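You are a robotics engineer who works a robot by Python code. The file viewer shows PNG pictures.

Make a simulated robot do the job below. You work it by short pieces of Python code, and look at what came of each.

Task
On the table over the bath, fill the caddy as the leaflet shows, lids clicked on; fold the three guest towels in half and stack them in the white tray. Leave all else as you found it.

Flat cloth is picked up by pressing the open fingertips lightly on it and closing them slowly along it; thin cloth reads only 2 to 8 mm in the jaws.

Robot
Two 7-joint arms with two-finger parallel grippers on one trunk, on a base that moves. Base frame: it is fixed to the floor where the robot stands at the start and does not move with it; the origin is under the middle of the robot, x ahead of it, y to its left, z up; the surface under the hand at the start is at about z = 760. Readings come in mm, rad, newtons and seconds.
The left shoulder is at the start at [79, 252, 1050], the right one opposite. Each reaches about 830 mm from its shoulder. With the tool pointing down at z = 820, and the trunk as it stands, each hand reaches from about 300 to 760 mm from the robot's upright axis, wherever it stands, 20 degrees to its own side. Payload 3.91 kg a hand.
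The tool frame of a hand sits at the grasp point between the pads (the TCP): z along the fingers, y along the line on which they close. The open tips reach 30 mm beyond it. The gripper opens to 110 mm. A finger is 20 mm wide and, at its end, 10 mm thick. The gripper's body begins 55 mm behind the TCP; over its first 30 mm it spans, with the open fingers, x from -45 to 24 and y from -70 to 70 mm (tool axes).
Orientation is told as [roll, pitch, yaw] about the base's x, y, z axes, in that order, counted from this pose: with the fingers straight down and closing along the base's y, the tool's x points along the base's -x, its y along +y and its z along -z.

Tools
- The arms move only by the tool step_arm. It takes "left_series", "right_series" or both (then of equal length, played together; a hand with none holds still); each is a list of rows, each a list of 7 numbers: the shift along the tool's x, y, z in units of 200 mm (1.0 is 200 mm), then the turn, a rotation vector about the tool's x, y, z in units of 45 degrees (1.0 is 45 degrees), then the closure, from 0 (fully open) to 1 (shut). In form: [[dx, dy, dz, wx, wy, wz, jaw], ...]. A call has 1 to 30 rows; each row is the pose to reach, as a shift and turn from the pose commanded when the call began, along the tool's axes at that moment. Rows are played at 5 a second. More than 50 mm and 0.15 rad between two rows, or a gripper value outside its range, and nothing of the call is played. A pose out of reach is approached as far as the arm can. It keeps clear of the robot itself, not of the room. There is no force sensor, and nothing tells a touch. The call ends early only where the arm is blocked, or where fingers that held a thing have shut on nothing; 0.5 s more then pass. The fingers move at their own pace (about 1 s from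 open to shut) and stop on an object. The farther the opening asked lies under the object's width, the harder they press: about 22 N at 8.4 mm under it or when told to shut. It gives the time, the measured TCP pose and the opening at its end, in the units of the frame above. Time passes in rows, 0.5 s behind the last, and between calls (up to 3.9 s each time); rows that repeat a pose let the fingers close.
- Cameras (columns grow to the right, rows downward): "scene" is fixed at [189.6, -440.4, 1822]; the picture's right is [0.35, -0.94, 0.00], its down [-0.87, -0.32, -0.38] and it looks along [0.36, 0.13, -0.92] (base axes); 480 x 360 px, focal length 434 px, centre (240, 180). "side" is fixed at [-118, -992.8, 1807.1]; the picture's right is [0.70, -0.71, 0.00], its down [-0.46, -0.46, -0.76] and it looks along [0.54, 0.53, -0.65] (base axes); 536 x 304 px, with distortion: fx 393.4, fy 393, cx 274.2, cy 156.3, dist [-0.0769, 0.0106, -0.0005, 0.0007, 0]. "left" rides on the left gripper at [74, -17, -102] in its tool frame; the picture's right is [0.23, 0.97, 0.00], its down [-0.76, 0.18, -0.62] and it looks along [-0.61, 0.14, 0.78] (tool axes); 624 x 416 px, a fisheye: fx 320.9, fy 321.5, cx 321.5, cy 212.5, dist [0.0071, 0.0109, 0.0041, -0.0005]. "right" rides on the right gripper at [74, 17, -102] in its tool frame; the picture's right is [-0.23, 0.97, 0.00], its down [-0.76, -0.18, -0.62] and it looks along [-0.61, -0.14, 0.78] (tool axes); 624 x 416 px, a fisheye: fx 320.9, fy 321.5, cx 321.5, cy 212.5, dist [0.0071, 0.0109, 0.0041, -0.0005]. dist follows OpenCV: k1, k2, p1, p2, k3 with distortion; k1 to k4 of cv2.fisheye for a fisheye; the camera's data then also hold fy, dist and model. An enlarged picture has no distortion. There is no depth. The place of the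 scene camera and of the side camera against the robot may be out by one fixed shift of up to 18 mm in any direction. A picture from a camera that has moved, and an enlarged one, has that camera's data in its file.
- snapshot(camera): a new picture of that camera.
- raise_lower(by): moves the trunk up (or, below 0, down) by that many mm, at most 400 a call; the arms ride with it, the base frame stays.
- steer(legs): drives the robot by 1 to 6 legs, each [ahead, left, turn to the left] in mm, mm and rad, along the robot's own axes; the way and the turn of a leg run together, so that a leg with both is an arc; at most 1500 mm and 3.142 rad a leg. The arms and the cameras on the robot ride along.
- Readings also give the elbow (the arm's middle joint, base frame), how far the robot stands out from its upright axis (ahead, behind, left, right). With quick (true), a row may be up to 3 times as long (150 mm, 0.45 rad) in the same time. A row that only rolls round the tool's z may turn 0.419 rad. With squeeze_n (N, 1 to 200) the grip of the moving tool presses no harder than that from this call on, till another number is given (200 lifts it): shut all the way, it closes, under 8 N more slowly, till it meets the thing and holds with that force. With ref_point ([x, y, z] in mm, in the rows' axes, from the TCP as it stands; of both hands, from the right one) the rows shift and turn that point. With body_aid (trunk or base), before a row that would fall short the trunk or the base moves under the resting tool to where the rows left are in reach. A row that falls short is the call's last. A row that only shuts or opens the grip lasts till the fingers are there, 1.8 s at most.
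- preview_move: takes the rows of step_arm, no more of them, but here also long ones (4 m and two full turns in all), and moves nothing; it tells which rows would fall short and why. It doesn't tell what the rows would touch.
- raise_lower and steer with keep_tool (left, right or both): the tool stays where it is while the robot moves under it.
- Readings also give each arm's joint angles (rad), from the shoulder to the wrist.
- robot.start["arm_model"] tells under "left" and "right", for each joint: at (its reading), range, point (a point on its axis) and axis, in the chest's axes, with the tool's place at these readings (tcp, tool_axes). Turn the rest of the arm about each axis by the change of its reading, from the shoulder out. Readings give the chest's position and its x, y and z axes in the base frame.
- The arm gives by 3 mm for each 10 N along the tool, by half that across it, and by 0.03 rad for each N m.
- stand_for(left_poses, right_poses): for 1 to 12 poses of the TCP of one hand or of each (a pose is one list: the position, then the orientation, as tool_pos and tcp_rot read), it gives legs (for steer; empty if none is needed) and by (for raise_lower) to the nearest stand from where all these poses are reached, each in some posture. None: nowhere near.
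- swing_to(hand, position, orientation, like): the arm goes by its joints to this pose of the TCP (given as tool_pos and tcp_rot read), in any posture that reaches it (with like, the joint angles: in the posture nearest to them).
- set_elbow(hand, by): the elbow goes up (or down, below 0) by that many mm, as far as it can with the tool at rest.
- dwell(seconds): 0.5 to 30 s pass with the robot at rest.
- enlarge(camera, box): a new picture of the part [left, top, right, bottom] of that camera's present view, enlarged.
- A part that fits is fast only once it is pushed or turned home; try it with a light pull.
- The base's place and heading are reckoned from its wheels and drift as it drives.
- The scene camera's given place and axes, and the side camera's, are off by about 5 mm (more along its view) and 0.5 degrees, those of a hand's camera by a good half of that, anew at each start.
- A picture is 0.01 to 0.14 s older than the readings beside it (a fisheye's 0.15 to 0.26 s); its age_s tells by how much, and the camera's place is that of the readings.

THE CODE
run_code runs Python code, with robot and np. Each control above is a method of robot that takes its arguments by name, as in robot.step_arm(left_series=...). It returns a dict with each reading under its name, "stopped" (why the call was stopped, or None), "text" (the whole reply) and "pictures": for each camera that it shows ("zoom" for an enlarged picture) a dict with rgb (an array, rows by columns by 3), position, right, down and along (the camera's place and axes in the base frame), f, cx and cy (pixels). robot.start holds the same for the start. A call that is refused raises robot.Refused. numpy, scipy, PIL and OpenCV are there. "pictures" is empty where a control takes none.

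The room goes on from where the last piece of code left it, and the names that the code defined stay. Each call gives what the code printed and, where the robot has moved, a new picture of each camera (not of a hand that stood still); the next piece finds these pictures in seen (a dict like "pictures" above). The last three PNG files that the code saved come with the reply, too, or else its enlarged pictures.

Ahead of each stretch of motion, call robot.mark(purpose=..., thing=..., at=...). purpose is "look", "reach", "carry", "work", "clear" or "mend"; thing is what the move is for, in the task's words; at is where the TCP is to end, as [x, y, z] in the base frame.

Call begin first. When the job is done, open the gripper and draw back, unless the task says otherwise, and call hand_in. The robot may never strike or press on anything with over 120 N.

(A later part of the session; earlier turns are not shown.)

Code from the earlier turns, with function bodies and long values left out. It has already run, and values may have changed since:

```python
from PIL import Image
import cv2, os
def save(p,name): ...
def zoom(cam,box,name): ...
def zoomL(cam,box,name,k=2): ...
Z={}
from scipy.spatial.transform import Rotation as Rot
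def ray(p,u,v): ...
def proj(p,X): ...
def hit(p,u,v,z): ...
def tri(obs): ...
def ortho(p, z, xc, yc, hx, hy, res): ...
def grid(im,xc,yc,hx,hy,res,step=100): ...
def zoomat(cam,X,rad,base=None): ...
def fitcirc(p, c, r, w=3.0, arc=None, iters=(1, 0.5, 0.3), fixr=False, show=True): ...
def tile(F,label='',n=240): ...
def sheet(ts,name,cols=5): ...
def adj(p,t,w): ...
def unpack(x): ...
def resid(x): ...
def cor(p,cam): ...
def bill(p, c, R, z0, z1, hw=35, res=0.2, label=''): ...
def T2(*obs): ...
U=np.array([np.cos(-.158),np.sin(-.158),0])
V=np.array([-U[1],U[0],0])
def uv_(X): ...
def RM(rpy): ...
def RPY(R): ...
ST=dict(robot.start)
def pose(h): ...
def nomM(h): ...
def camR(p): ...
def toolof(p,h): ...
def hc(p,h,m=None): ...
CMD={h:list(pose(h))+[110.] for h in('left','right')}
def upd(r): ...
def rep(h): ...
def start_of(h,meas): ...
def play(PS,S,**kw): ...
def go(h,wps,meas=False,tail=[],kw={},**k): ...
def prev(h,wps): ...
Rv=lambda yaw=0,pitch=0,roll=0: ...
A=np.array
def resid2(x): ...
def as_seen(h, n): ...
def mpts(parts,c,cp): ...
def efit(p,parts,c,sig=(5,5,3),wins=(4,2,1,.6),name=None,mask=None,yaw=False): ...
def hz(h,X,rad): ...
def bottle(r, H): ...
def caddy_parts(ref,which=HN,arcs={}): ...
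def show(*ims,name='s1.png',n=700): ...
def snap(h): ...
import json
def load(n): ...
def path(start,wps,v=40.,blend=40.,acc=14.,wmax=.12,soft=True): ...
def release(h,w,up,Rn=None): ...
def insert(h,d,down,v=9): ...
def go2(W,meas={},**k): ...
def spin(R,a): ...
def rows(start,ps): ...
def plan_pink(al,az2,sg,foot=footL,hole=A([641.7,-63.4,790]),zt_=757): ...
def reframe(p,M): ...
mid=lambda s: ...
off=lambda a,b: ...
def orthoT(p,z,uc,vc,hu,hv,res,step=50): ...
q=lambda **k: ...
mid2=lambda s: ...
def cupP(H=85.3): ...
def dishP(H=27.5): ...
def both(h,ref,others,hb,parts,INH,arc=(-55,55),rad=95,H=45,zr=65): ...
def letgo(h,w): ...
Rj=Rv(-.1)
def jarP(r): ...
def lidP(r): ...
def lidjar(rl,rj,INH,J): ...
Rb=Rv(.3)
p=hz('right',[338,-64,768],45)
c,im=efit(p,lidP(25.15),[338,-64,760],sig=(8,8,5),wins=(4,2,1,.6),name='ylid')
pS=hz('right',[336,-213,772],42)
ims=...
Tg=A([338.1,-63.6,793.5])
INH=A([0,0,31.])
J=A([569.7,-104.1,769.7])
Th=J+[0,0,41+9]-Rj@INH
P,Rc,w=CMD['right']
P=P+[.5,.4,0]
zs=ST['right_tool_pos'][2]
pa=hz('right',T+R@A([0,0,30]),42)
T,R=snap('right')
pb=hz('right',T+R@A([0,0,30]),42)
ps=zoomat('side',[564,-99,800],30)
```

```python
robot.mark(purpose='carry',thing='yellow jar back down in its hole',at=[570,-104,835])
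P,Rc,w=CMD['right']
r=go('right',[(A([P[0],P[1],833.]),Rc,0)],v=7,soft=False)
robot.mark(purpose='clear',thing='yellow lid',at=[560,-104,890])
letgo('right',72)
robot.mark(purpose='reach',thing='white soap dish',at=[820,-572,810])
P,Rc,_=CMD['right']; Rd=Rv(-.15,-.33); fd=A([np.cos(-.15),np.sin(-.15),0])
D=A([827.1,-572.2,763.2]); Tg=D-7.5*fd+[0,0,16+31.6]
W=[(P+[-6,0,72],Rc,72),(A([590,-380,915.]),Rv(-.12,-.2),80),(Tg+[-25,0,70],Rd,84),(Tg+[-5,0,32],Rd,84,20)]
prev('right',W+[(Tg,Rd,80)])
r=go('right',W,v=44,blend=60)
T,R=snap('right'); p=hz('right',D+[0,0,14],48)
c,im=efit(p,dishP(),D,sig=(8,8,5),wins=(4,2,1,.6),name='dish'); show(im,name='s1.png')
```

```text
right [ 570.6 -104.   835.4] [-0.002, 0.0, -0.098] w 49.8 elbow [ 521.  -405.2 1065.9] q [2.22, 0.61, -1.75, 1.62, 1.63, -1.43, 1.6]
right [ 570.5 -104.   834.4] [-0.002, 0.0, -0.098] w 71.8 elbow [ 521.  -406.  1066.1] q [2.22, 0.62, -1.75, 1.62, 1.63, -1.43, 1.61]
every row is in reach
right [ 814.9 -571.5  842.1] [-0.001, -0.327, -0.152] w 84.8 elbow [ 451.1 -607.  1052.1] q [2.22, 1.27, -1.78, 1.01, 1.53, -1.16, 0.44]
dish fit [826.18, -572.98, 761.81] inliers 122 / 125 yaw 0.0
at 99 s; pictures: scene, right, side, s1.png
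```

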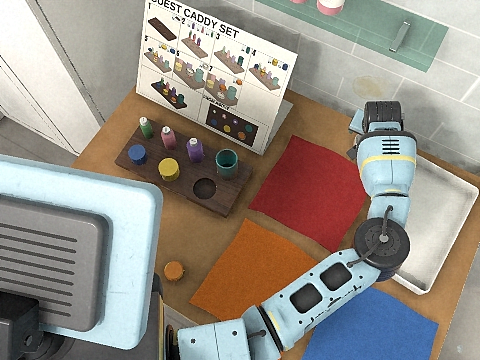

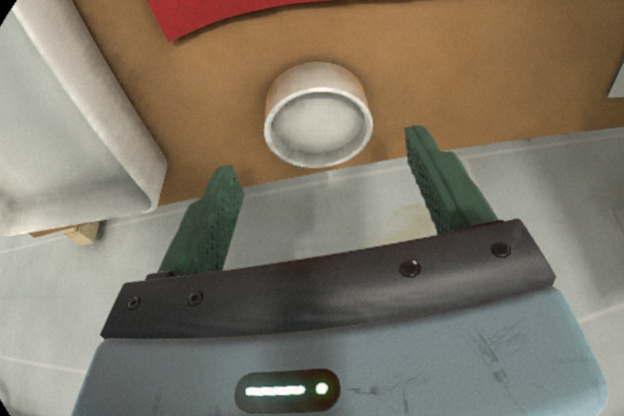

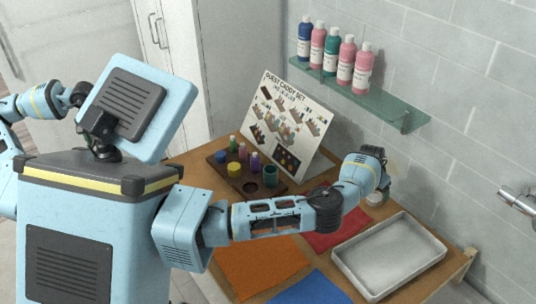

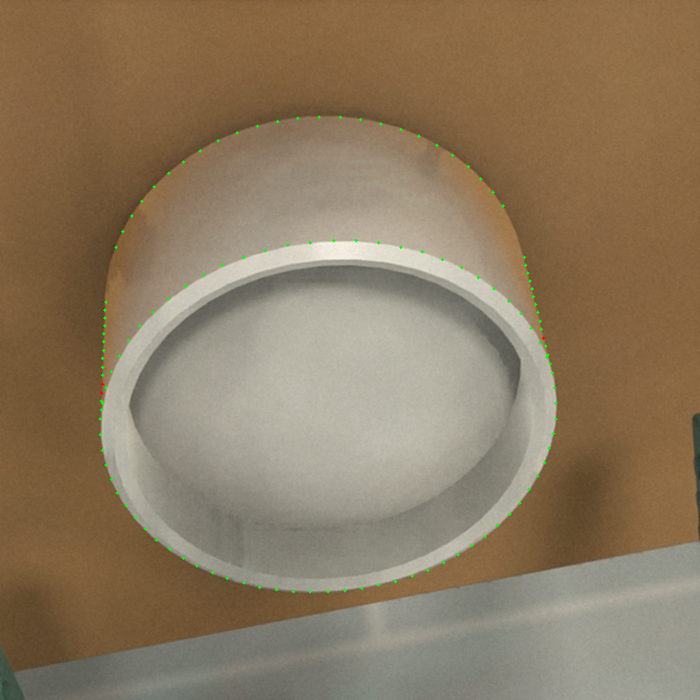

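```python
D=c.copy()
cf,imf=efit(p,[('circ',0,26.2,(130,230))],D+[0,0,17],sig=(.1,.1,6),wins=(2.5,1.5,.6),name='dish floor'); print('inner depth',D[2]+27.5-cf[2])
Tg=D-7.5*fd+[0,0,47.5]
r=go('right',[(Tg,Rd,78)],v=16,tail=[0],soft=False)
assert 55<ST['right_gripper_width']<61
T,R=snap('right'); INH=R.T@(D-T); INH[1]=0; print(INH)
Rp=Rv(0,-.33); F3=A([559.6,-208.3,781.]); Th=F3+[0,0,7]-Rp@INH
robot.mark(purpose='carry',thing='soap dish into the caddy',at=[float(v) for v in Th-[0,0,20]])
r=go('right',[(Tg+[-6,0,52],Rd,0,26),(A([590,-400,868]),Rv(-.05,-.33),0),(A([Th[0]-10,-290,868]),Rp,0),(Th+[0,0,28],Rp,0),(Th,Rp,0,14)],v=40,blend=40)
T,R=snap('right')
p2=hz('right',T+R@INH+[0,0,10],50); c,im2=efit(p2,[('circ',27.5,29.3,(-70,70)),('circ',27.5,29.3,(120,240)),('circ',3,29.3,(-60,60))],T+R@INH,sig=(3,3,1.5),wins=(2,1,.6),name='dish'); print(R.T@(c-T))
h2,im3=efit(p2,[('circ',0,30.45,(-60,60))],F3,sig=(3,3,.02),wins=(2,1,.6),name='F3'); print(h2-c)
py=hz('right',[570,-104,810],40); cy,im=efit(py,[('circ',46.7,25.15,(-180,175))],A([570,-104,769]),sig=(5,5,5),wins=(3,2,1,.6),name='yellow jar foot')
show(imf,im,im2,im3,name='s2.png',n=500)
```

```text
dish floor fit [826.19, -572.93, 779.25] inliers 13 / 21 yaw 0.0
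inner depth 10.055963331532098
right [ 818.9 -572.4  809.3] [-0.003, -0.327, -0.15] w 58.6 elbow [ 456.9 -599.  1041. ] q [2.13, 1.24, -1.78, 0.95, 1.56, -1.09, 0.42]
[ 7.9  0.  47.1]
right [ 552.2 -208.6  834.7] [0.0, -0.33, -0.002] w 58.6 elbow [ 502.  -511.9 1067. ] q [2.27, 0.94, -1.82, 2.14, 1.22, -1.46, 1.76]
dish fit [558.83, -208.8, 788.81] inliers 74 / 79 yaw 0.0
[ 7.9  0.1 45.7]
F3 fit [559.9, -208.29, 781.0] inliers 25 / 25 yaw 0.0
[ 1.1  0.5 -7.8]
yellow jar foot fit [570.52, -105.85, 769.28] inliers 52 / 72 yaw 0.0
at 105 s; pictures: scene, right, side, s2.png
```

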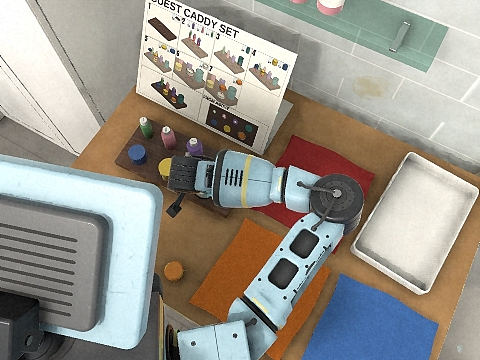

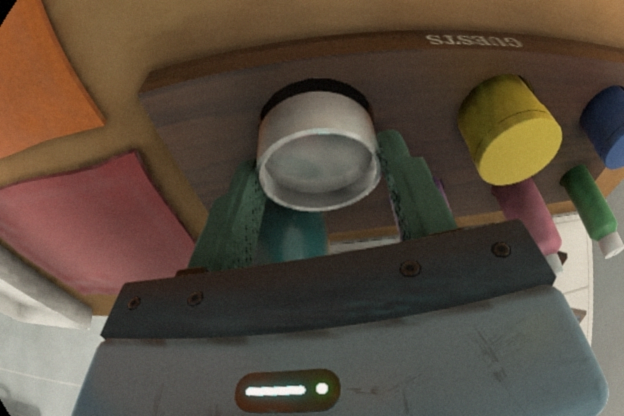

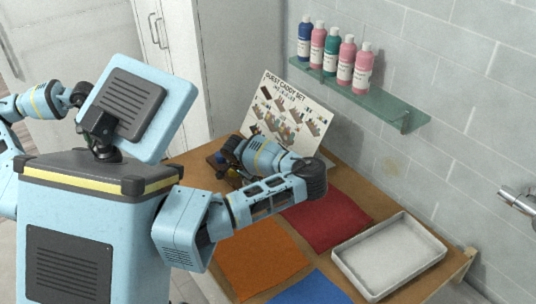

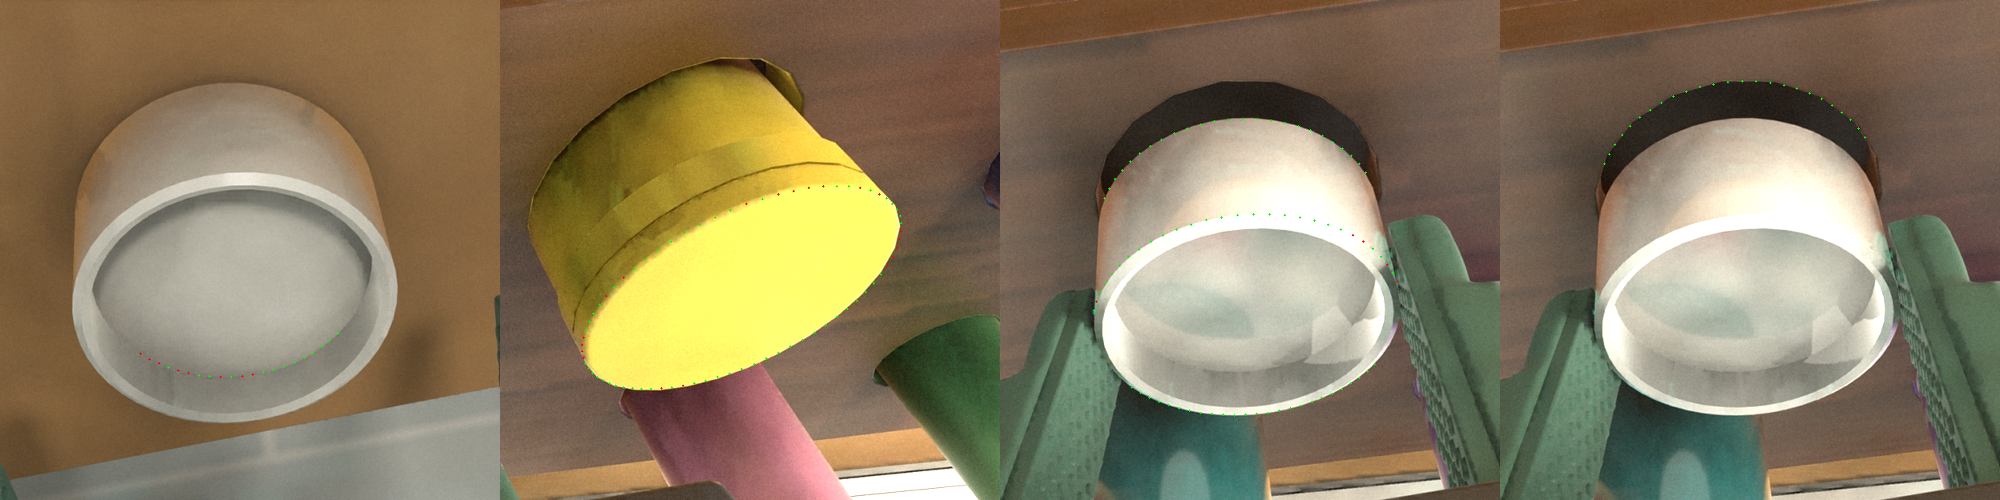

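```python
insert('right',[.7,.5],20.5)
T,R=snap('right')
p2=hz('right',T+R@INH+[0,0,15],50); cD,im2=efit(p2,[('circ',27.5,29.3,(-70,70)),('circ',27.5,29.3,(120,240))],T+R@A([7.9,.1,45.7]),sig=(3,3,1.5),wins=(2,1,.6),name='dish'); print(R.T@(cD-T))
py=hz('right',[570,-104,810],40); cy,im=efit(py,[('circ',46.7,25.15,(-180,175))],cy,sig=(5,5,5),wins=(3,2,1,.6),name='yellow jar foot')
show(im2,name='s1.png')
P,Rc,_=CMD['right']
for yaw,pit in((0,0),(.8,0),(0,.2),(.8,.2),(.8,.3),(.4,.3)):
    Rs=Rv(yaw,pit); print(yaw,pit,end=' ')
    prev('right',[(P+[-10,0,50],Rc,70),(A([335,-211,835.]),Rs,70),(A([335,-211,803.]),Rs,70),(A([335,-211,850.]),Rs,70),(A([560,-208,850.]),Rv(0,pit),70),(A([560,-208,825.]),Rv(0,pit),70)])
```

```text
right [ 552.9 -208.4  817.1] [-0.004, -0.332, -0.002] w 58.6 elbow [ 503.9 -510.  1057.9] q [2.23, 0.93, -1.84, 2.13, 1.17, -1.44, 1.77]
short of aim [ 0.4 -0.6  2.5]
dish fit [559.58, -208.78, 771.25] inliers 50 / 54 yaw 0.0
[ 8.1  0.3 45.5]
yellow jar foot fit [566.82, -107.64, 769.7] inliers 17 / 72 yaw 0.0
0 0 right hand would fall short: row 2, 3, 4 (row 2: joint 4 at its end (1 is at the shoulder); short by 31.0 mm and 0.052 rad; another posture of the arm reaches the last pose; with body_aid the robot looks for a place from which the rows are in reach)
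0.8 0 right hand would fall short: row 2, 3, 4 (row 2: joint 4 at its end (1 is at the shoulder); short by 36.0 mm and 0.14 rad; another posture of the arm reaches the last pose; with body_aid the robot looks for a place from which the rows are in reach)
0 0.2 every row is in reach
0.8 0.2 every row is in reach
0.8 0.3 every row is in reach
0.4 0.3 every row is in reach
at 106 s; pictures: scene, right, side, s1.png
```

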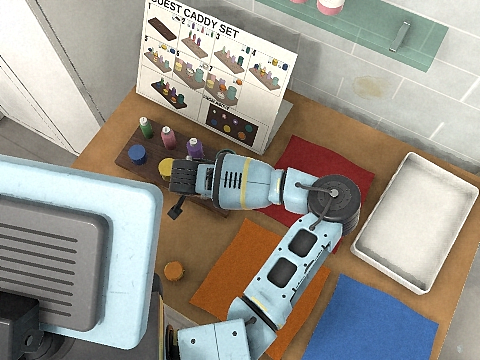

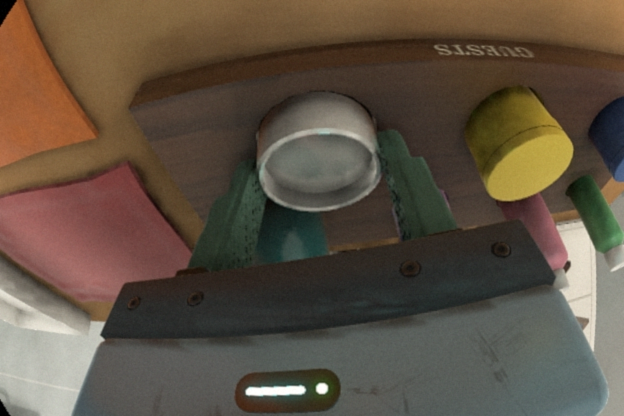

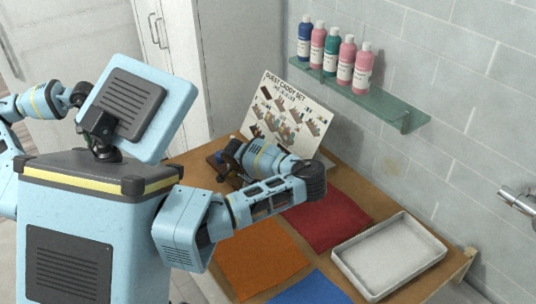

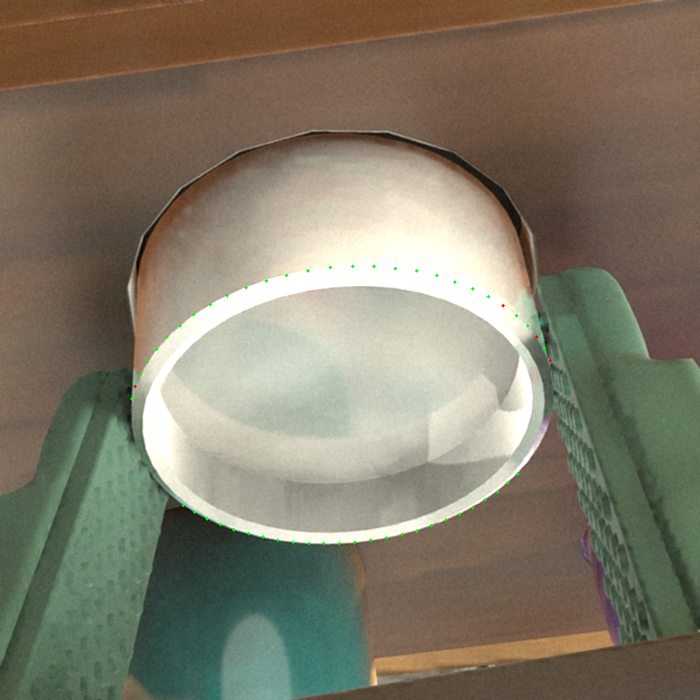

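```python
robot.mark(purpose='clear',thing='soap dish',at=[545,-208,860])
letgo('right',80)
robot.mark(purpose='reach',thing='orange soap',at=[336,-211,802])
P,Rc,_=CMD['right']; Rs=Rv(.15,.21)
r=go('right',[(P+[-10,0,48],Rc,80),(A([345,-211,862.]),Rs,72),(A([340,-211,832.]),Rs,72,20)],v=40,blend=26)
T,R=snap('right'); p=hz('right',[335,-211,772],42)
c,im=efit(p,[('circ',21.5,20,(-180,175))],[335,-211,761],sig=(8,8,3),wins=(4,2,1,.6),name='soap'); show(im,name='s2.png')
```

```text
right [ 552.8 -207.9  817.5] [0.002, -0.332, -0.003] w 80.2 elbow [ 503.9 -510.  1057.9] q [2.23, 0.93, -1.83, 2.13, 1.17, -1.43, 1.77]
right [ 340.5 -211.5  832. ] [0.002, 0.208, 0.149] w 71.5 elbow [ 512.  -482.  1052.9] q [2.18, 0.85, -1.74, 2.44, 1.67, -1.38, 1.94]
soap fit [332.58, -211.1, 767.97] inliers 37 / 72 yaw 0.0
at 109 s; pictures: scene, right, side, s2.png
```

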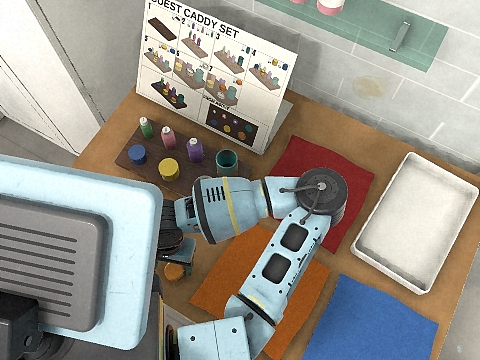

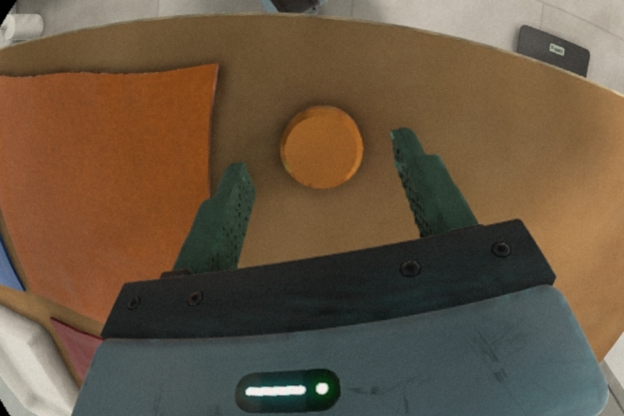

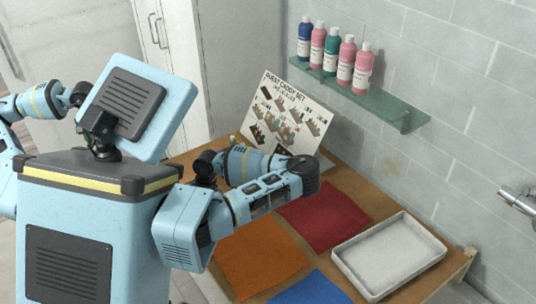

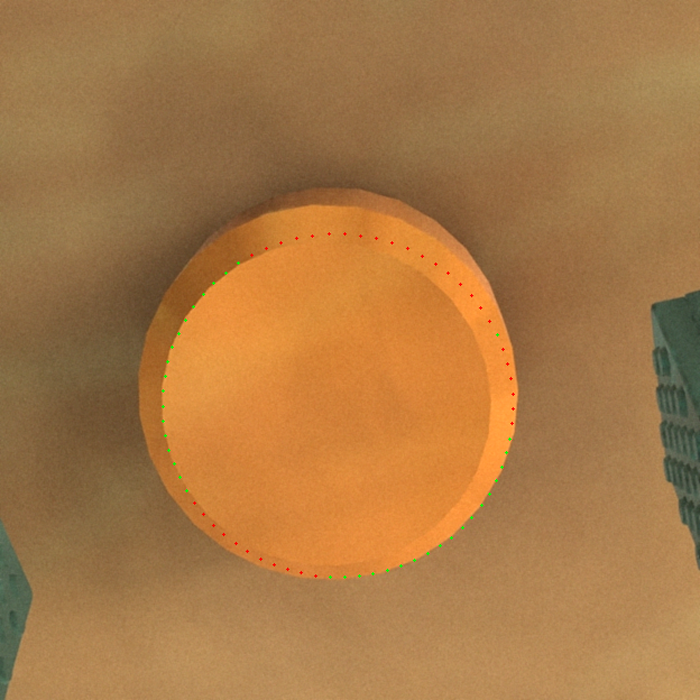

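```python
def soapP(ro=23.8): return [('circ',22,19.9,(-180,175)),('circ',18.2,ro,(-180,175))]
c,im=efit(p,soapP(),[335,-212.5,760],sig=(3,3,3),wins=(1.2,.8,.5),name='soap')
c2,im2=efit(pS,soapP()[:1]+[('circ',18.2,23.8,(-80,80)),('circ',3.5,23.8,(-70,70))],[336,-212.5,760],sig=(3,3,3),wins=(1.5,1,.5),name='soap earlier')
show(im,im2,name='s1.png')
```

```text
soap fit [335.25, -213.12, 756.25] inliers 126 / 144 yaw 0.0
soap earlier fit [336.23, -211.29, 762.35] inliers 98 / 134 yaw 0.0
at 109 s; pictures: s1.png
```

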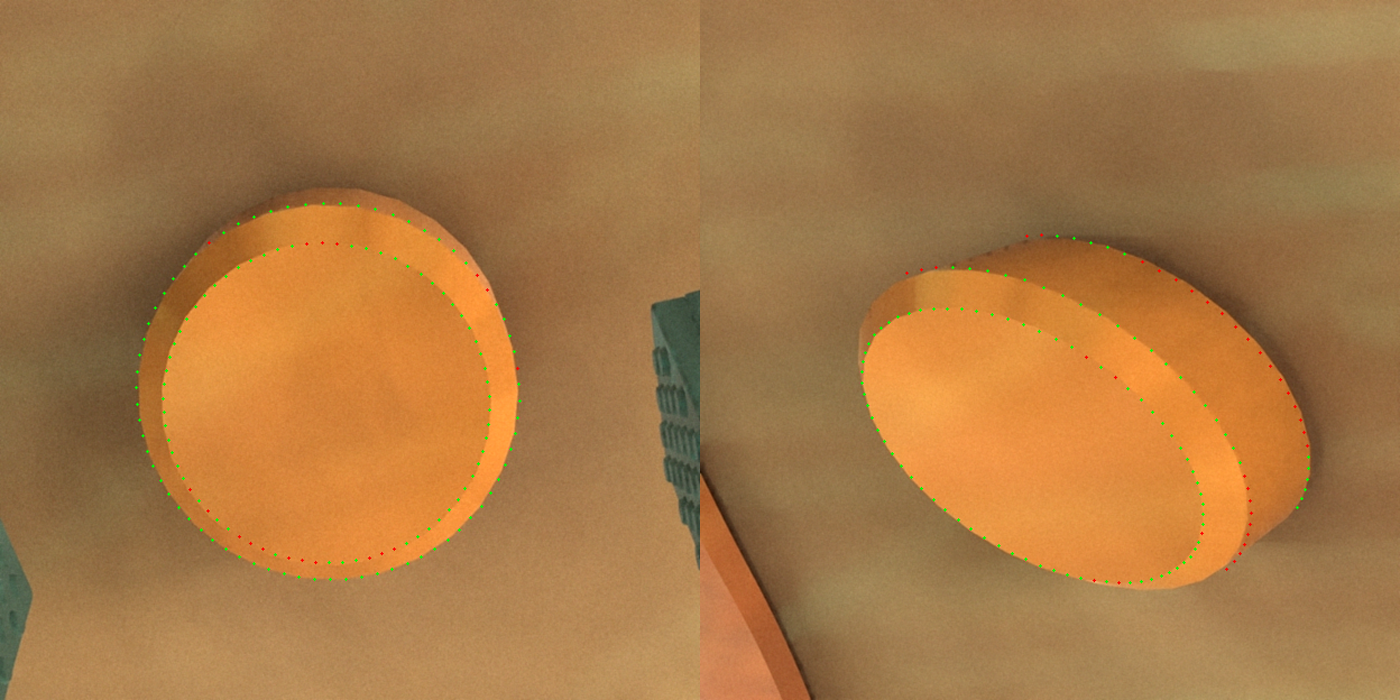

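```python
Sp=A([335.1,-213.1,758.3]); fs_=A([np.cos(.15),np.sin(.15),0]); Tg=Sp+3*fs_+[0,0,40]
r=go('right',[(Tg,Rs,68)],v=16,tail=[0],soft=False)
assert 43<ST['right_gripper_width']<50
T,R=snap('right'); INH=R.T@(Sp-T); INH[1]=0; print(INH)
Rp=Rv(-.05,.21); DD=A([559.6,-208.6,771.]); Th=DD+[0,0,27.5+7]-Rp@INH
robot.mark(purpose='carry',thing='soap into the dish',at=[float(v) for v in Th-[0,0,15]])
r=go('right',[(Tg+[0,0,66],Rs,0,30),(A([Th[0],Th[1],Tg[2]+66]),Rp,0),(Th,Rp,0,14)],v=42,blend=20)
T,R=snap('right'); ro=ST['right_gripper_width']/2+.25
p2=hz('right',T+R@INH,50); c,im2=efit(p2,[('circ',22,ro-3.8,(-180,175)),('circ',18.2,ro,(-60,60)),('circ',18.2,ro,(120,240))],T+R@INH,sig=(3,3,2),wins=(1.2,.8,.5),name='soap'); print(R.T@(c-T))
d2,im3=efit(p2,[('circ',27.5,29.3,(-80,80))],DD,sig=(3,3,.5),wins=(1.5,1,.5),name='dish rim'); print(d2-c)
show(im2,im3,name='s2.png',n=800)
```

```text
right [ 337.9 -213.2  797.9] [0.0, 0.209, 0.149] w 45.8 elbow [ 512.1 -480.1 1033. ] q [2.1, 0.84, -1.79, 2.43, 1.55, -1.35, 1.94]
[-6.2  0.  38.6]
right [ 561.8 -209.3  844. ] [0.001, 0.209, -0.049] w 45.8 elbow [ 505.1 -504.1 1057. ] q [2.18, 0.92, -1.68, 1.75, 1.78, -1.52, 1.39]
soap fit [557.54, -209.05, 809.34] inliers 110 / 122 yaw 0.0
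[-3.4  0.4 34.4]
dish rim fit [560.19, -207.1, 768.19] inliers 21 / 33 yaw 0.0
[  2.7   2.  -41.2]
at 114 s; pictures: scene, right, side, s2.png
```

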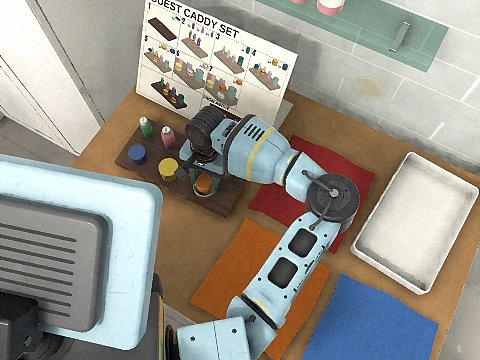

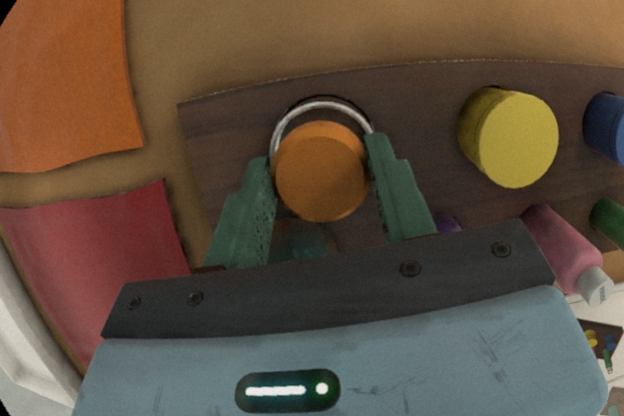

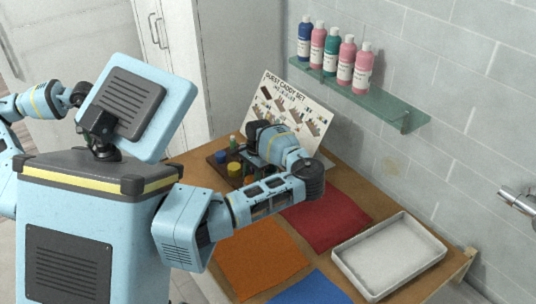

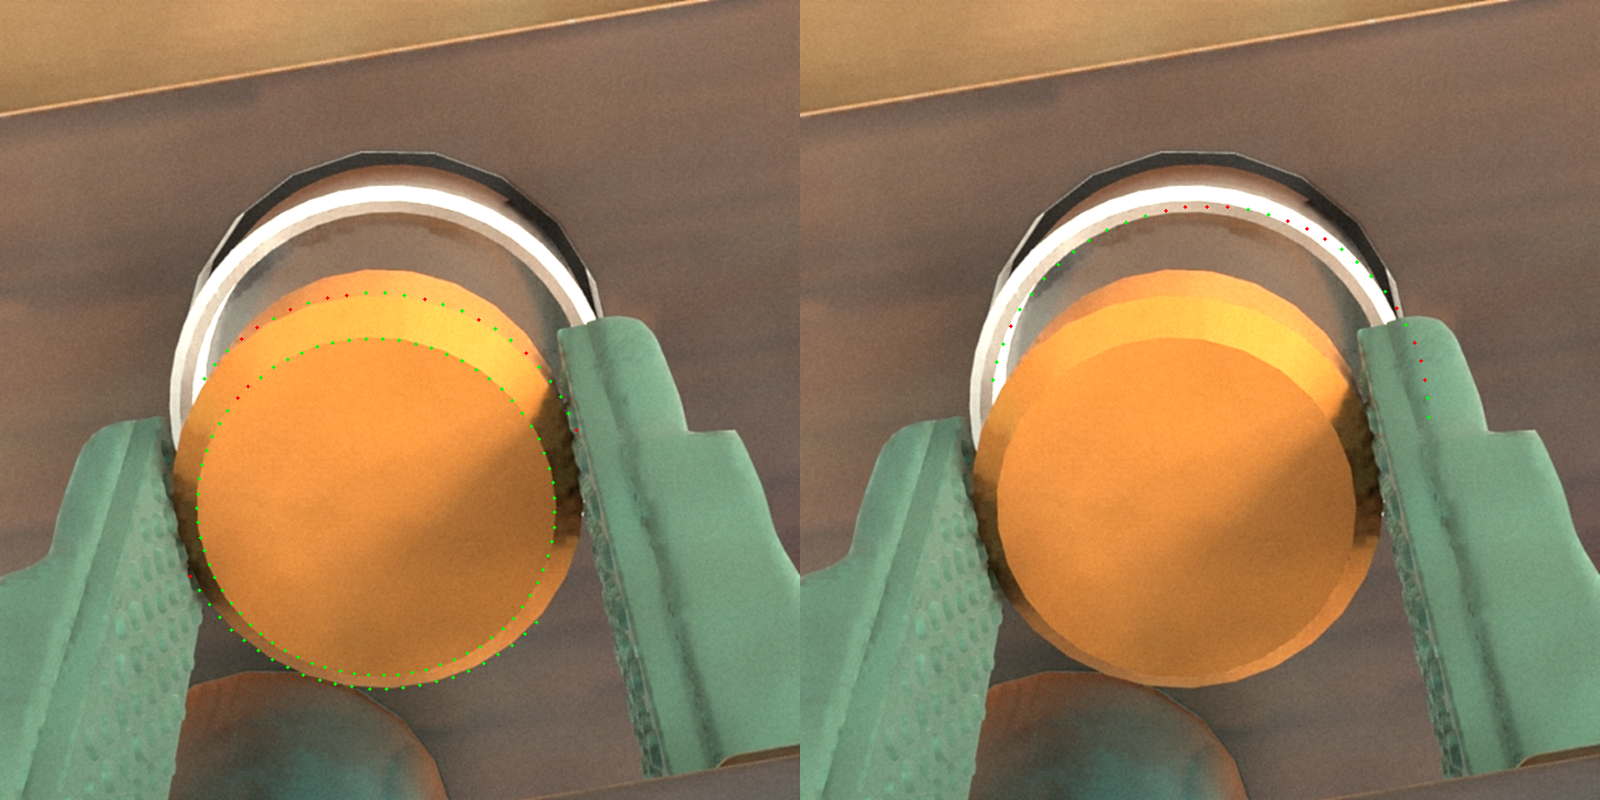

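```python
py=hz('right',[570,-104,810],40); cy,im=efit(py,[('circ',46.7,25.15,(-180,175))],A([570,-104,769]),sig=(5,5,5),wins=(3,2,1,.6),name='yellow jar foot')
d2,im3=efit(p2,[('circ',27.5,29.3,(-85,45)),('circ',27.5,26.1,(-60,45))],A([557.5,-209.5,769.5]),sig=(3,3,.3),wins=(.8,.6,.5),name='dish rim'); print(d2-c)
h2,im4=efit(p2,[('circ',0,30.45,(-60,50))],A([557.5,-209.5,781.5]),sig=(3,3,.05),wins=(.8,.6),name='F3')
show(im,im3,im4,name='s1.png',n=600)
```

```text
yellow jar foot fit [567.51, -105.54, 768.93] inliers 65 / 72 yaw 0.0
dish rim fit [557.06, -208.57, 769.44] inliers 44 / 49 yaw 0.0
[ -0.5   0.5 -39.9]
F3 fit [557.02, -210.01, 781.5] inliers 11 / 23 yaw 0.0
at 114 s; pictures: s1.png
```

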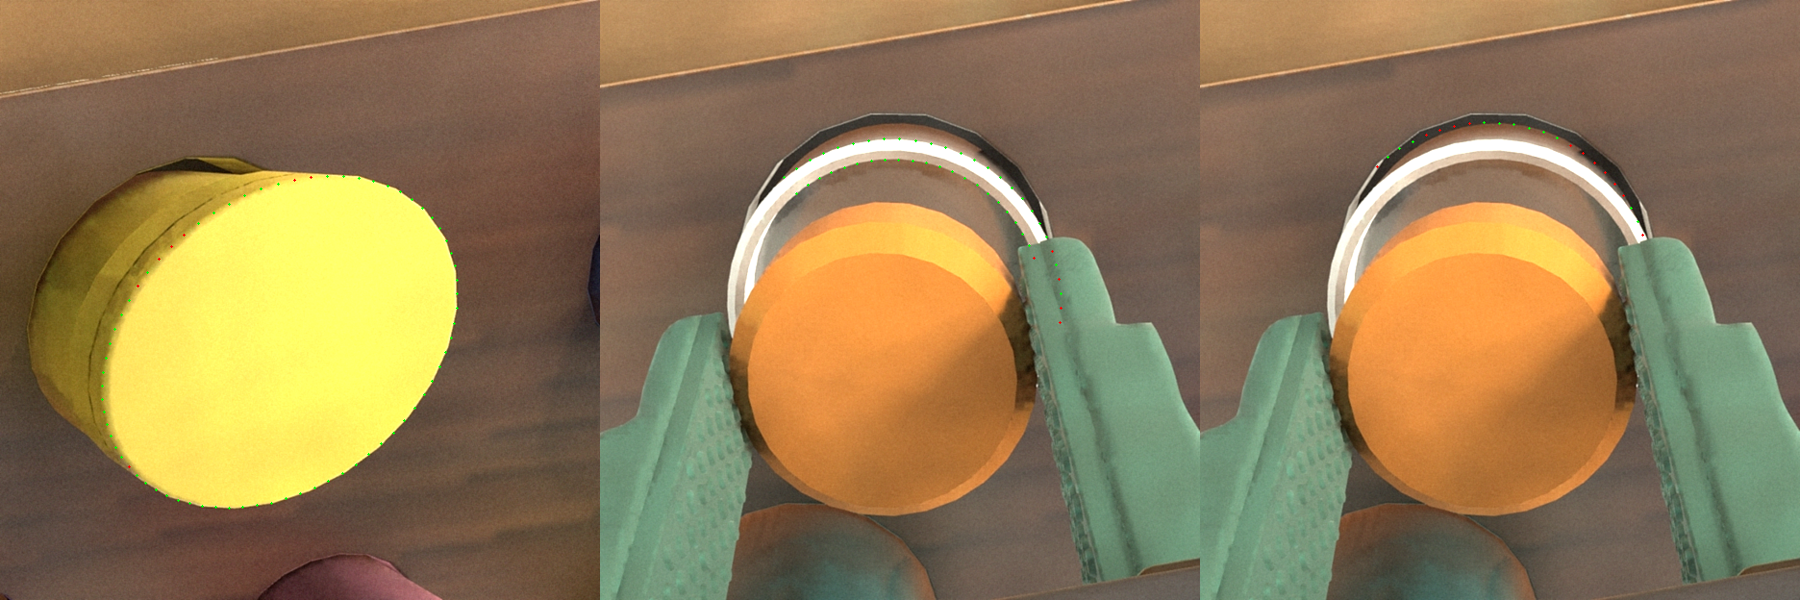

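```python
insert('right',[-.5,.4],15.5,v=7)
robot.mark(purpose='clear',thing='soap',at=[545,-209,890])
P,Rc,_=CMD['right']; m=pose('right')[0]; P=A([P[0],P[1],max(P[2],m[2])])
play({'right':[(P,Rc,50),(P,Rc,58)]},{'right':tuple(CMD['right'])})
r=go('right',[(P+[-8,0,62],Rv(-.05,.1),64)],v=30)
T,R=snap('right'); p=hz('right',[560,-208,795],55); ps=zoomat('side',[590,-120,810],170); pc=zoomat('scene',[600,-120,800],170)
show(p['rgb'],name='s2.png'); show(ps['rgb'],pc['rgb'],name='s3.png',n=620)
```

```text
right [ 561.4 -208.6  830.7] [0.0, 0.209, -0.049] w 45.8 elbow [ 506.  -502.1 1051. ] q [2.15, 0.91, -1.69, 1.75, 1.76, -1.5, 1.38]
short of aim [ 0.3 -0.3  1.7]
right [ 561.7 -208.1  830.7] [-0.004, 0.208, -0.049] w 57.4 elbow [ 506.  -501.2 1051.2] q [2.16, 0.91, -1.69, 1.75, 1.76, -1.5, 1.39]
right [ 553.8 -208.9  892.5] [0.0, 0.105, -0.05] w 63.5 elbow [ 502.2 -509.8 1080.1] q [2.29, 0.93, -1.67, 1.86, 1.76, -1.57, 1.48]
at 117 s; pictures: scene, right, side, s2.png, s3.png
```

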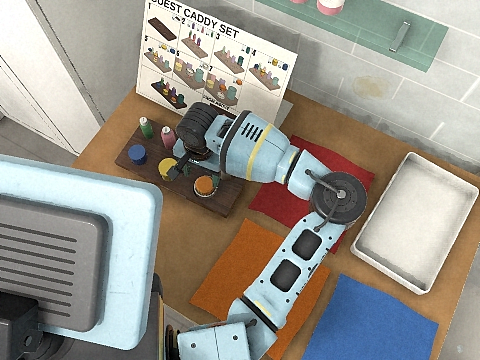

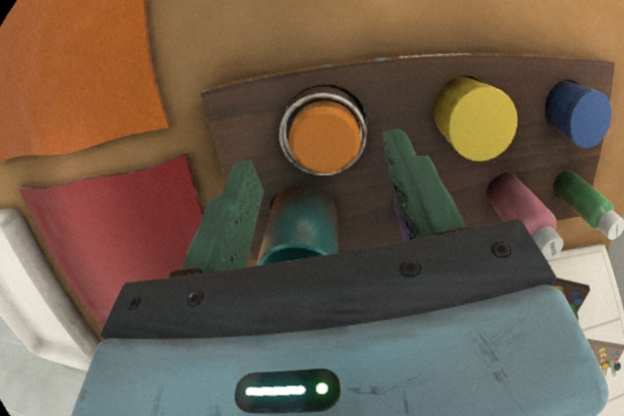

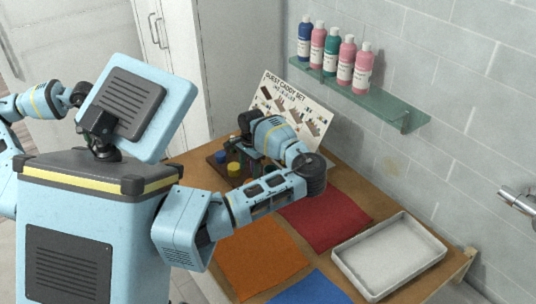

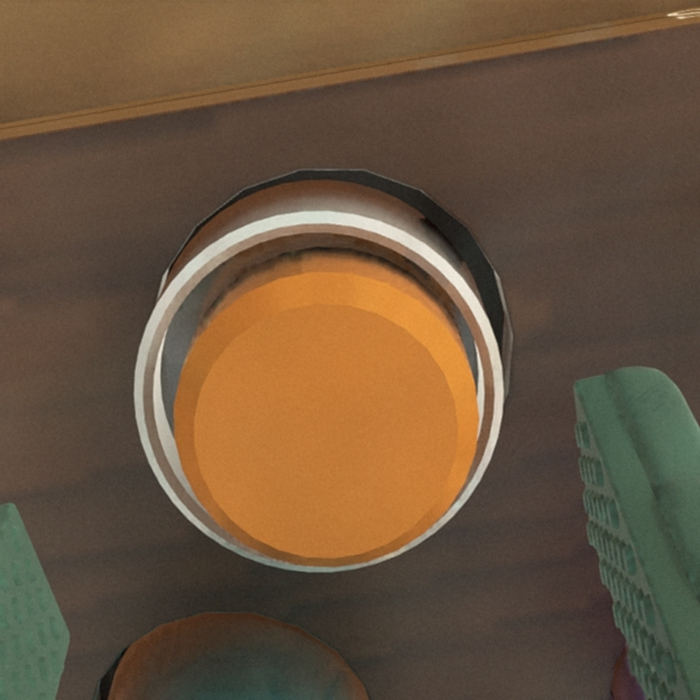

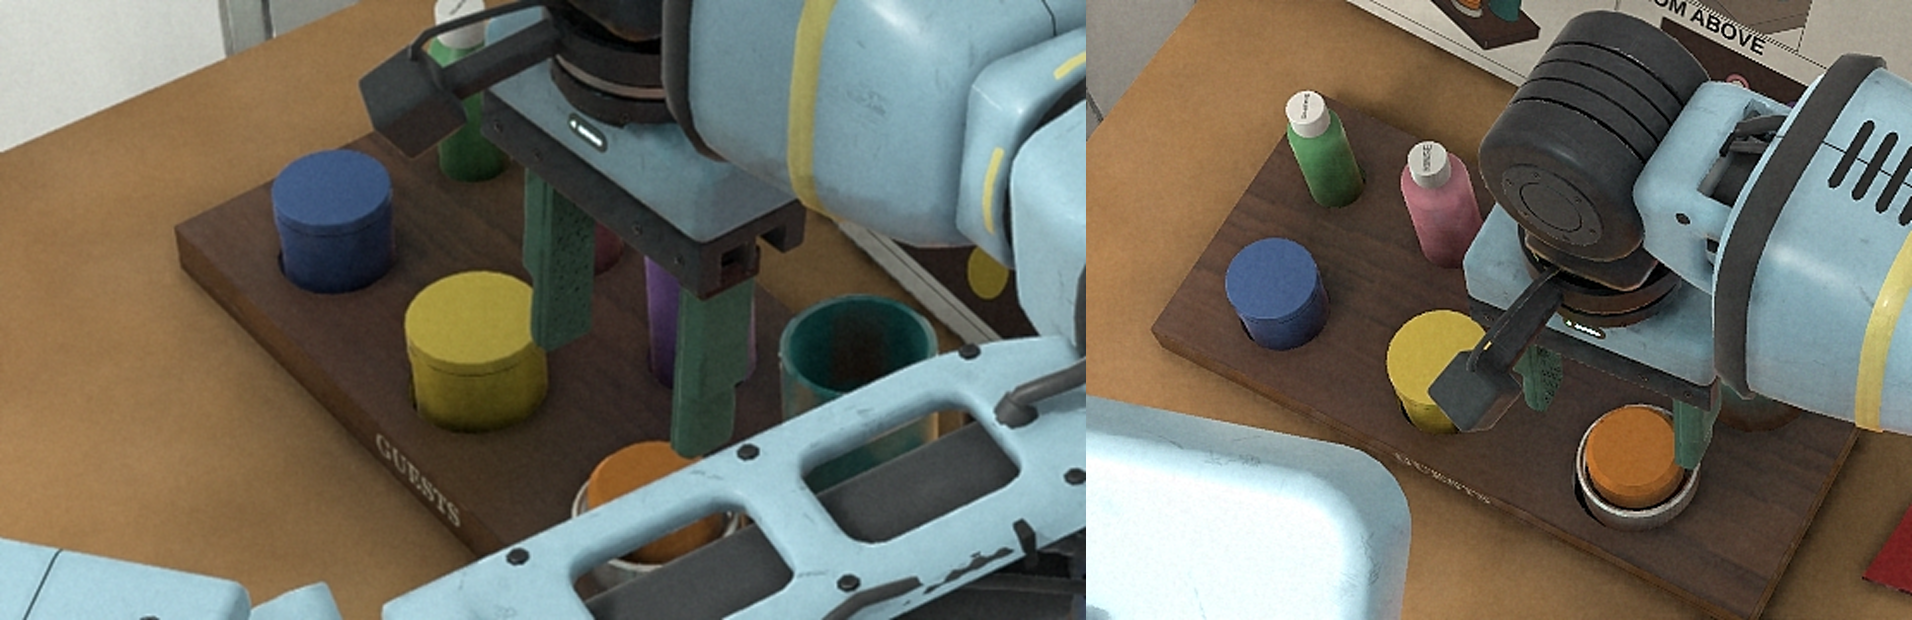

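```python
TY=-.158
def XB(u,v,z): return u*U+v*V+A([0,0,z])
def Rz(a): return Rot.from_rotvec([0,0,a]).as_matrix()
def virt(stand,X,R):
    u0,v0,psi=stand; x,y,h=ST['robot x, y, heading']; Q=Rz(h-(np.radians(psi)+TY))
    return A([x,y,0])+Q@(X-XB(u0,v0,0)),Q@R
def pair(uc,vc,z,ang,tilt,far='right',sep=190,roll=0):
    # fold line through (uc,vc) at angle ang to the table's depth axis; z is the height of the lowest fingertip corner
    d=A([np.cos(ang+TY),np.sin(ang+TY),0]); R=Rot.from_rotvec(d*roll).as_matrix()@Rv(ang+TY,-tilt); out={}
    for h in('left','right'):
        C=XB(uc,vc,z)+d*sep/2*(1 if h==far else -1)
        out[h]=(C-R@A([10. if tilt>.05 else 0,0,30]),R)
    return out
def vprev(stand,seq):
    W={h:[] for h in CMD}
    for h in CMD:
        s=1 if h=='left' else -1
        x,y,hd=ST['robot x, y, heading']
        W[h].append((A([x,y,0])+Rz(hd)@A([520,s*200,950.]),Rz(hd)@Rv(0,-.4),50))
        for q in seq: W[h].append((*virt(stand,*q[h]),50))
    t=robot.preview_move(left_series=rows(CMD['left'],W['left']),right_series=rows(CMD['right'],W['right']))['text']
    return t.replace('with body_aid the robot looks for a place from which the rows are in reach','').replace('\n',' ')[:330]
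ta=np.radians(-4.5)
for tilt in(.5,.6):
  for psi,v0 in((0,-640),(0,-700),(10,-640),(10,-700),(20,-640),(20,-700)):
    seq=[pair(745,-540,930,ta,tilt),pair(745,-600,850,ta,tilt),pair(745,-690,765,ta,tilt),pair(745,-690,850,ta,tilt)]
    print(tilt,psi,v0,vprev((50,v0,psi),seq))
```

```text
0.5 0 -640 left hand would fall short: row 4 (row 4: the arm would meet the other arm; short by 22.0 mm and 0.0 rad; another posture of the arm reaches the last pose; ) right hand would fall short: row 2, 3, 4, 5 (row 2: the arm would meet the robot's body; short by 85.0 mm and 0.035 rad; the last pose is in reach with the trunk moved by -
0.5 0 -700 left hand would fall short: row 5 (row 5: the arm would meet the other arm; short by 28.0 mm and 0.0 rad; another posture of the arm reaches the last pose; ) right hand would fall short: row 2, 3, 4, 5 (row 2: the arm would meet the robot's body; short by 127.0 mm and 0.035 rad; no clear posture reaches the last pose from here; 
0.5 10 -640 right hand would fall short: row 2, 3 (row 2: the arm would meet the robot's body; short by 25.0 mm and 0.017 rad; another posture of the arm reaches the last pose; )
0.5 10 -700 right hand would fall short: row 2, 3, 4 (row 2: the arm would meet the robot's body; short by 61.0 mm and 0.052 rad; another posture of the arm reaches the last pose; )
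0.5 20 -640 left hand would fall short: row 4, 5 (row 4: the arm would meet the robot's body; short by 72.0 mm and 0.0 rad; no clear posture reaches the last pose from here; it does with the base -71.0 mm ahead and -71.0 to the left; it does with the tool turned by [-0.454, -0.035, -0.244] rad about the base axes; )
0.5 20 -700 right hand would fall short: row 2 (row 2: the arm is stretched; short by 9.0 mm and 0.017 rad; another posture of the arm reaches the last pose; )
0.6 0 -640 right hand would fall short: row 2, 3, 4 (row 2: the arm would meet the robot's body; short by 71.0 mm and 0.052 rad; another posture of the arm reaches the last pose; )
0.6 0 -700 left hand would fall short: row 5 (row 5: the arm would meet the other arm; short by 41.0 mm and 0.0 rad; another posture of the arm reaches the last pose; ) right hand would fall short: row 2, 3, 4, 5 (row 2: the arm would meet the robot's body; short by 116.0 mm and 0.07 rad; the last pose is in reach with the trunk moved by -
0.6 10 -640 right hand would fall short: row 2 (row 2: the arm is stretched; short by 8.0 mm and 0.0 rad; another posture of the arm reaches the last pose; )
0.6 10 -700 right hand would fall short: row 2, 3 (row 2: the arm is stretched; short by 47.0 mm and 0.035 rad; another posture of the arm reaches the last pose; )
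0.6 20 -640 left hand would fall short: row 4, 5 (row 4: the arm would meet the robot's body; short by 41.0 mm and 0.0 rad; no clear posture reaches the last pose from here; it does with the base -71.0 mm ahead and -71.0 to the left; it does with the tool turned by [-0.436, -0.035, -0.297] rad about the base axes; )
0.6 20 -700 every row is in reach
at 117 s; pictures: scene, side
```

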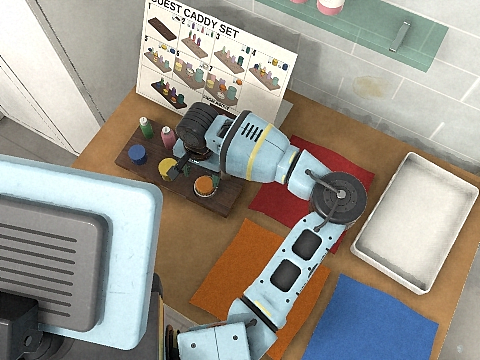

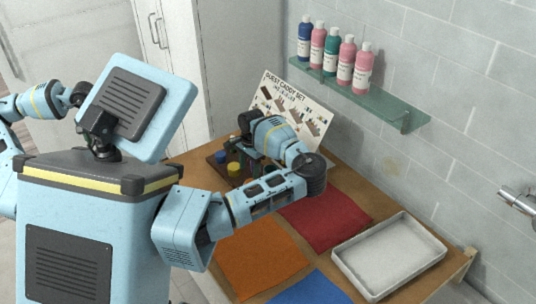

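```python
pn=hc(Z['n'],'right')
for u,v in((0,38),(200,25),(225,0),(0,130),(80,230)): print((u,v),[uv_(hit(pn,u/2,v/2,z)) for z in(0,400)])
tilt=.6
for psi,b,v0 in((20,55,-690),(20,55,-670),(15,55,-670),(25,50,-710)):
    seq=[pair(742,-510,880,ta,tilt,sep=180),pair(742,-600,840,ta,tilt,sep=180),pair(742,-688,765,ta,tilt,sep=180),pair(742,-688,850,ta,tilt,sep=180)]
    print('tray',psi,b,v0,vprev((b,v0,psi),seq))
for b in(-60,-100,-150,-200):
  for dv in(-20,-80):
    seq=[pair(434,-359,830,0,tilt,sep=180),pair(434,-359,760,0,tilt,sep=180),pair(434,-359,920,0,tilt,sep=180)]
    print('orange',b,dv,vprev((b,-359+dv,20),seq))
```

```text
(0, 38) [array([ -182.3, -1363.1,     0. ]), array([  34.5, -952.6,  400. ])]
(200, 25) [array([ -168.9, -1035.3,     0. ]), array([  42.8, -749.3,  400. ])]
(225, 0) [array([-183.2, -978.2,    0. ]), array([  33.9, -713.8,  400. ])]
(0, 130) [array([ -112.1, -1473.2,     0. ]), array([   78. , -1020.9,   400. ])]
(80, 230) [array([   -8.1, -1463.9,     0. ]), array([  142.6, -1015.1,   400. ])]
tray 20 55 -690 every row is in reach
tray 20 55 -670 left hand would fall short: row 5 (row 5: the arm would meet the robot's body; short by 11.0 mm and 0.0 rad; the last pose is in reach with the trunk moved by 100.0 mm; )
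tray 15 55 -670 right hand would fall short: row 2 (row 2: the arm is stretched; short by 4.0 mm and 0.0 rad; another posture of the arm reaches the last pose; )
tray 25 50 -710 left hand would fall short: row 4, 5 (row 4: the arm would meet the robot's body; short by 10.0 mm and 0.0 rad; no clear posture reaches the last pose from here; it does with the base -71.0 mm ahead and -71.0 to the left; it does with the tool turned by [-0.209, 0.0, -0.14] rad about the base axes; )
orange -60 -20 every row is in reach
orange -60 -80 every row is in reach
orange -100 -20 every row is in reach
orange -100 -80 every row is in reach
orange -150 -20 every row is in reach
orange -150 -80 every row is in reach
orange -200 -20 every row is in reach
orange -200 -80 every row is in reach
at 117 s; pictures: scene, side
```

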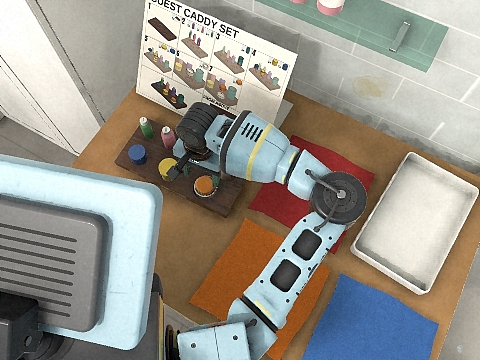

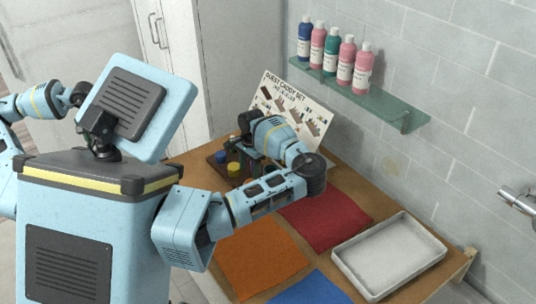

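```python
cands=[]
for f_ in sorted(os.listdir('pics')):
    if f_.endswith('_right.json'):
        d=json.load(open('pics/'+f_))
        if d['position'][0]<300: cands.append((f_[:-5],d['position'],d['along']))
print(cands[:1],cands[-3:])
ims=[]
for p in (hc(Z['n'],'right'),hc(load(cands[-1][0]),'right')):
    ims.append(orthoT(p,0,-200,-700,700,900,2.0,step=200))
show(*ims,name='s1.png',n=700)
p=load(cands[-1][0]); Image.fromarray(p['rgb'][:110,:330]).resize((1320,440),Image.LANCZOS).save('s2.png')
```

```text
[('362_right', [298.9, 39.5, 947.0], [0.6149, 0.1062, -0.7815])] [('461_right', [287.1, -202.8, 946.8], [0.4478, -0.0742, -0.891]), ('463_right', [287.1, -202.8, 946.8], [0.4478, -0.0742, -0.891]), ('465_right', [284.1, -204.4, 912.5], [0.448, -0.0759, -0.8908])]
at 117 s; pictures: s1.png, s2.png
```

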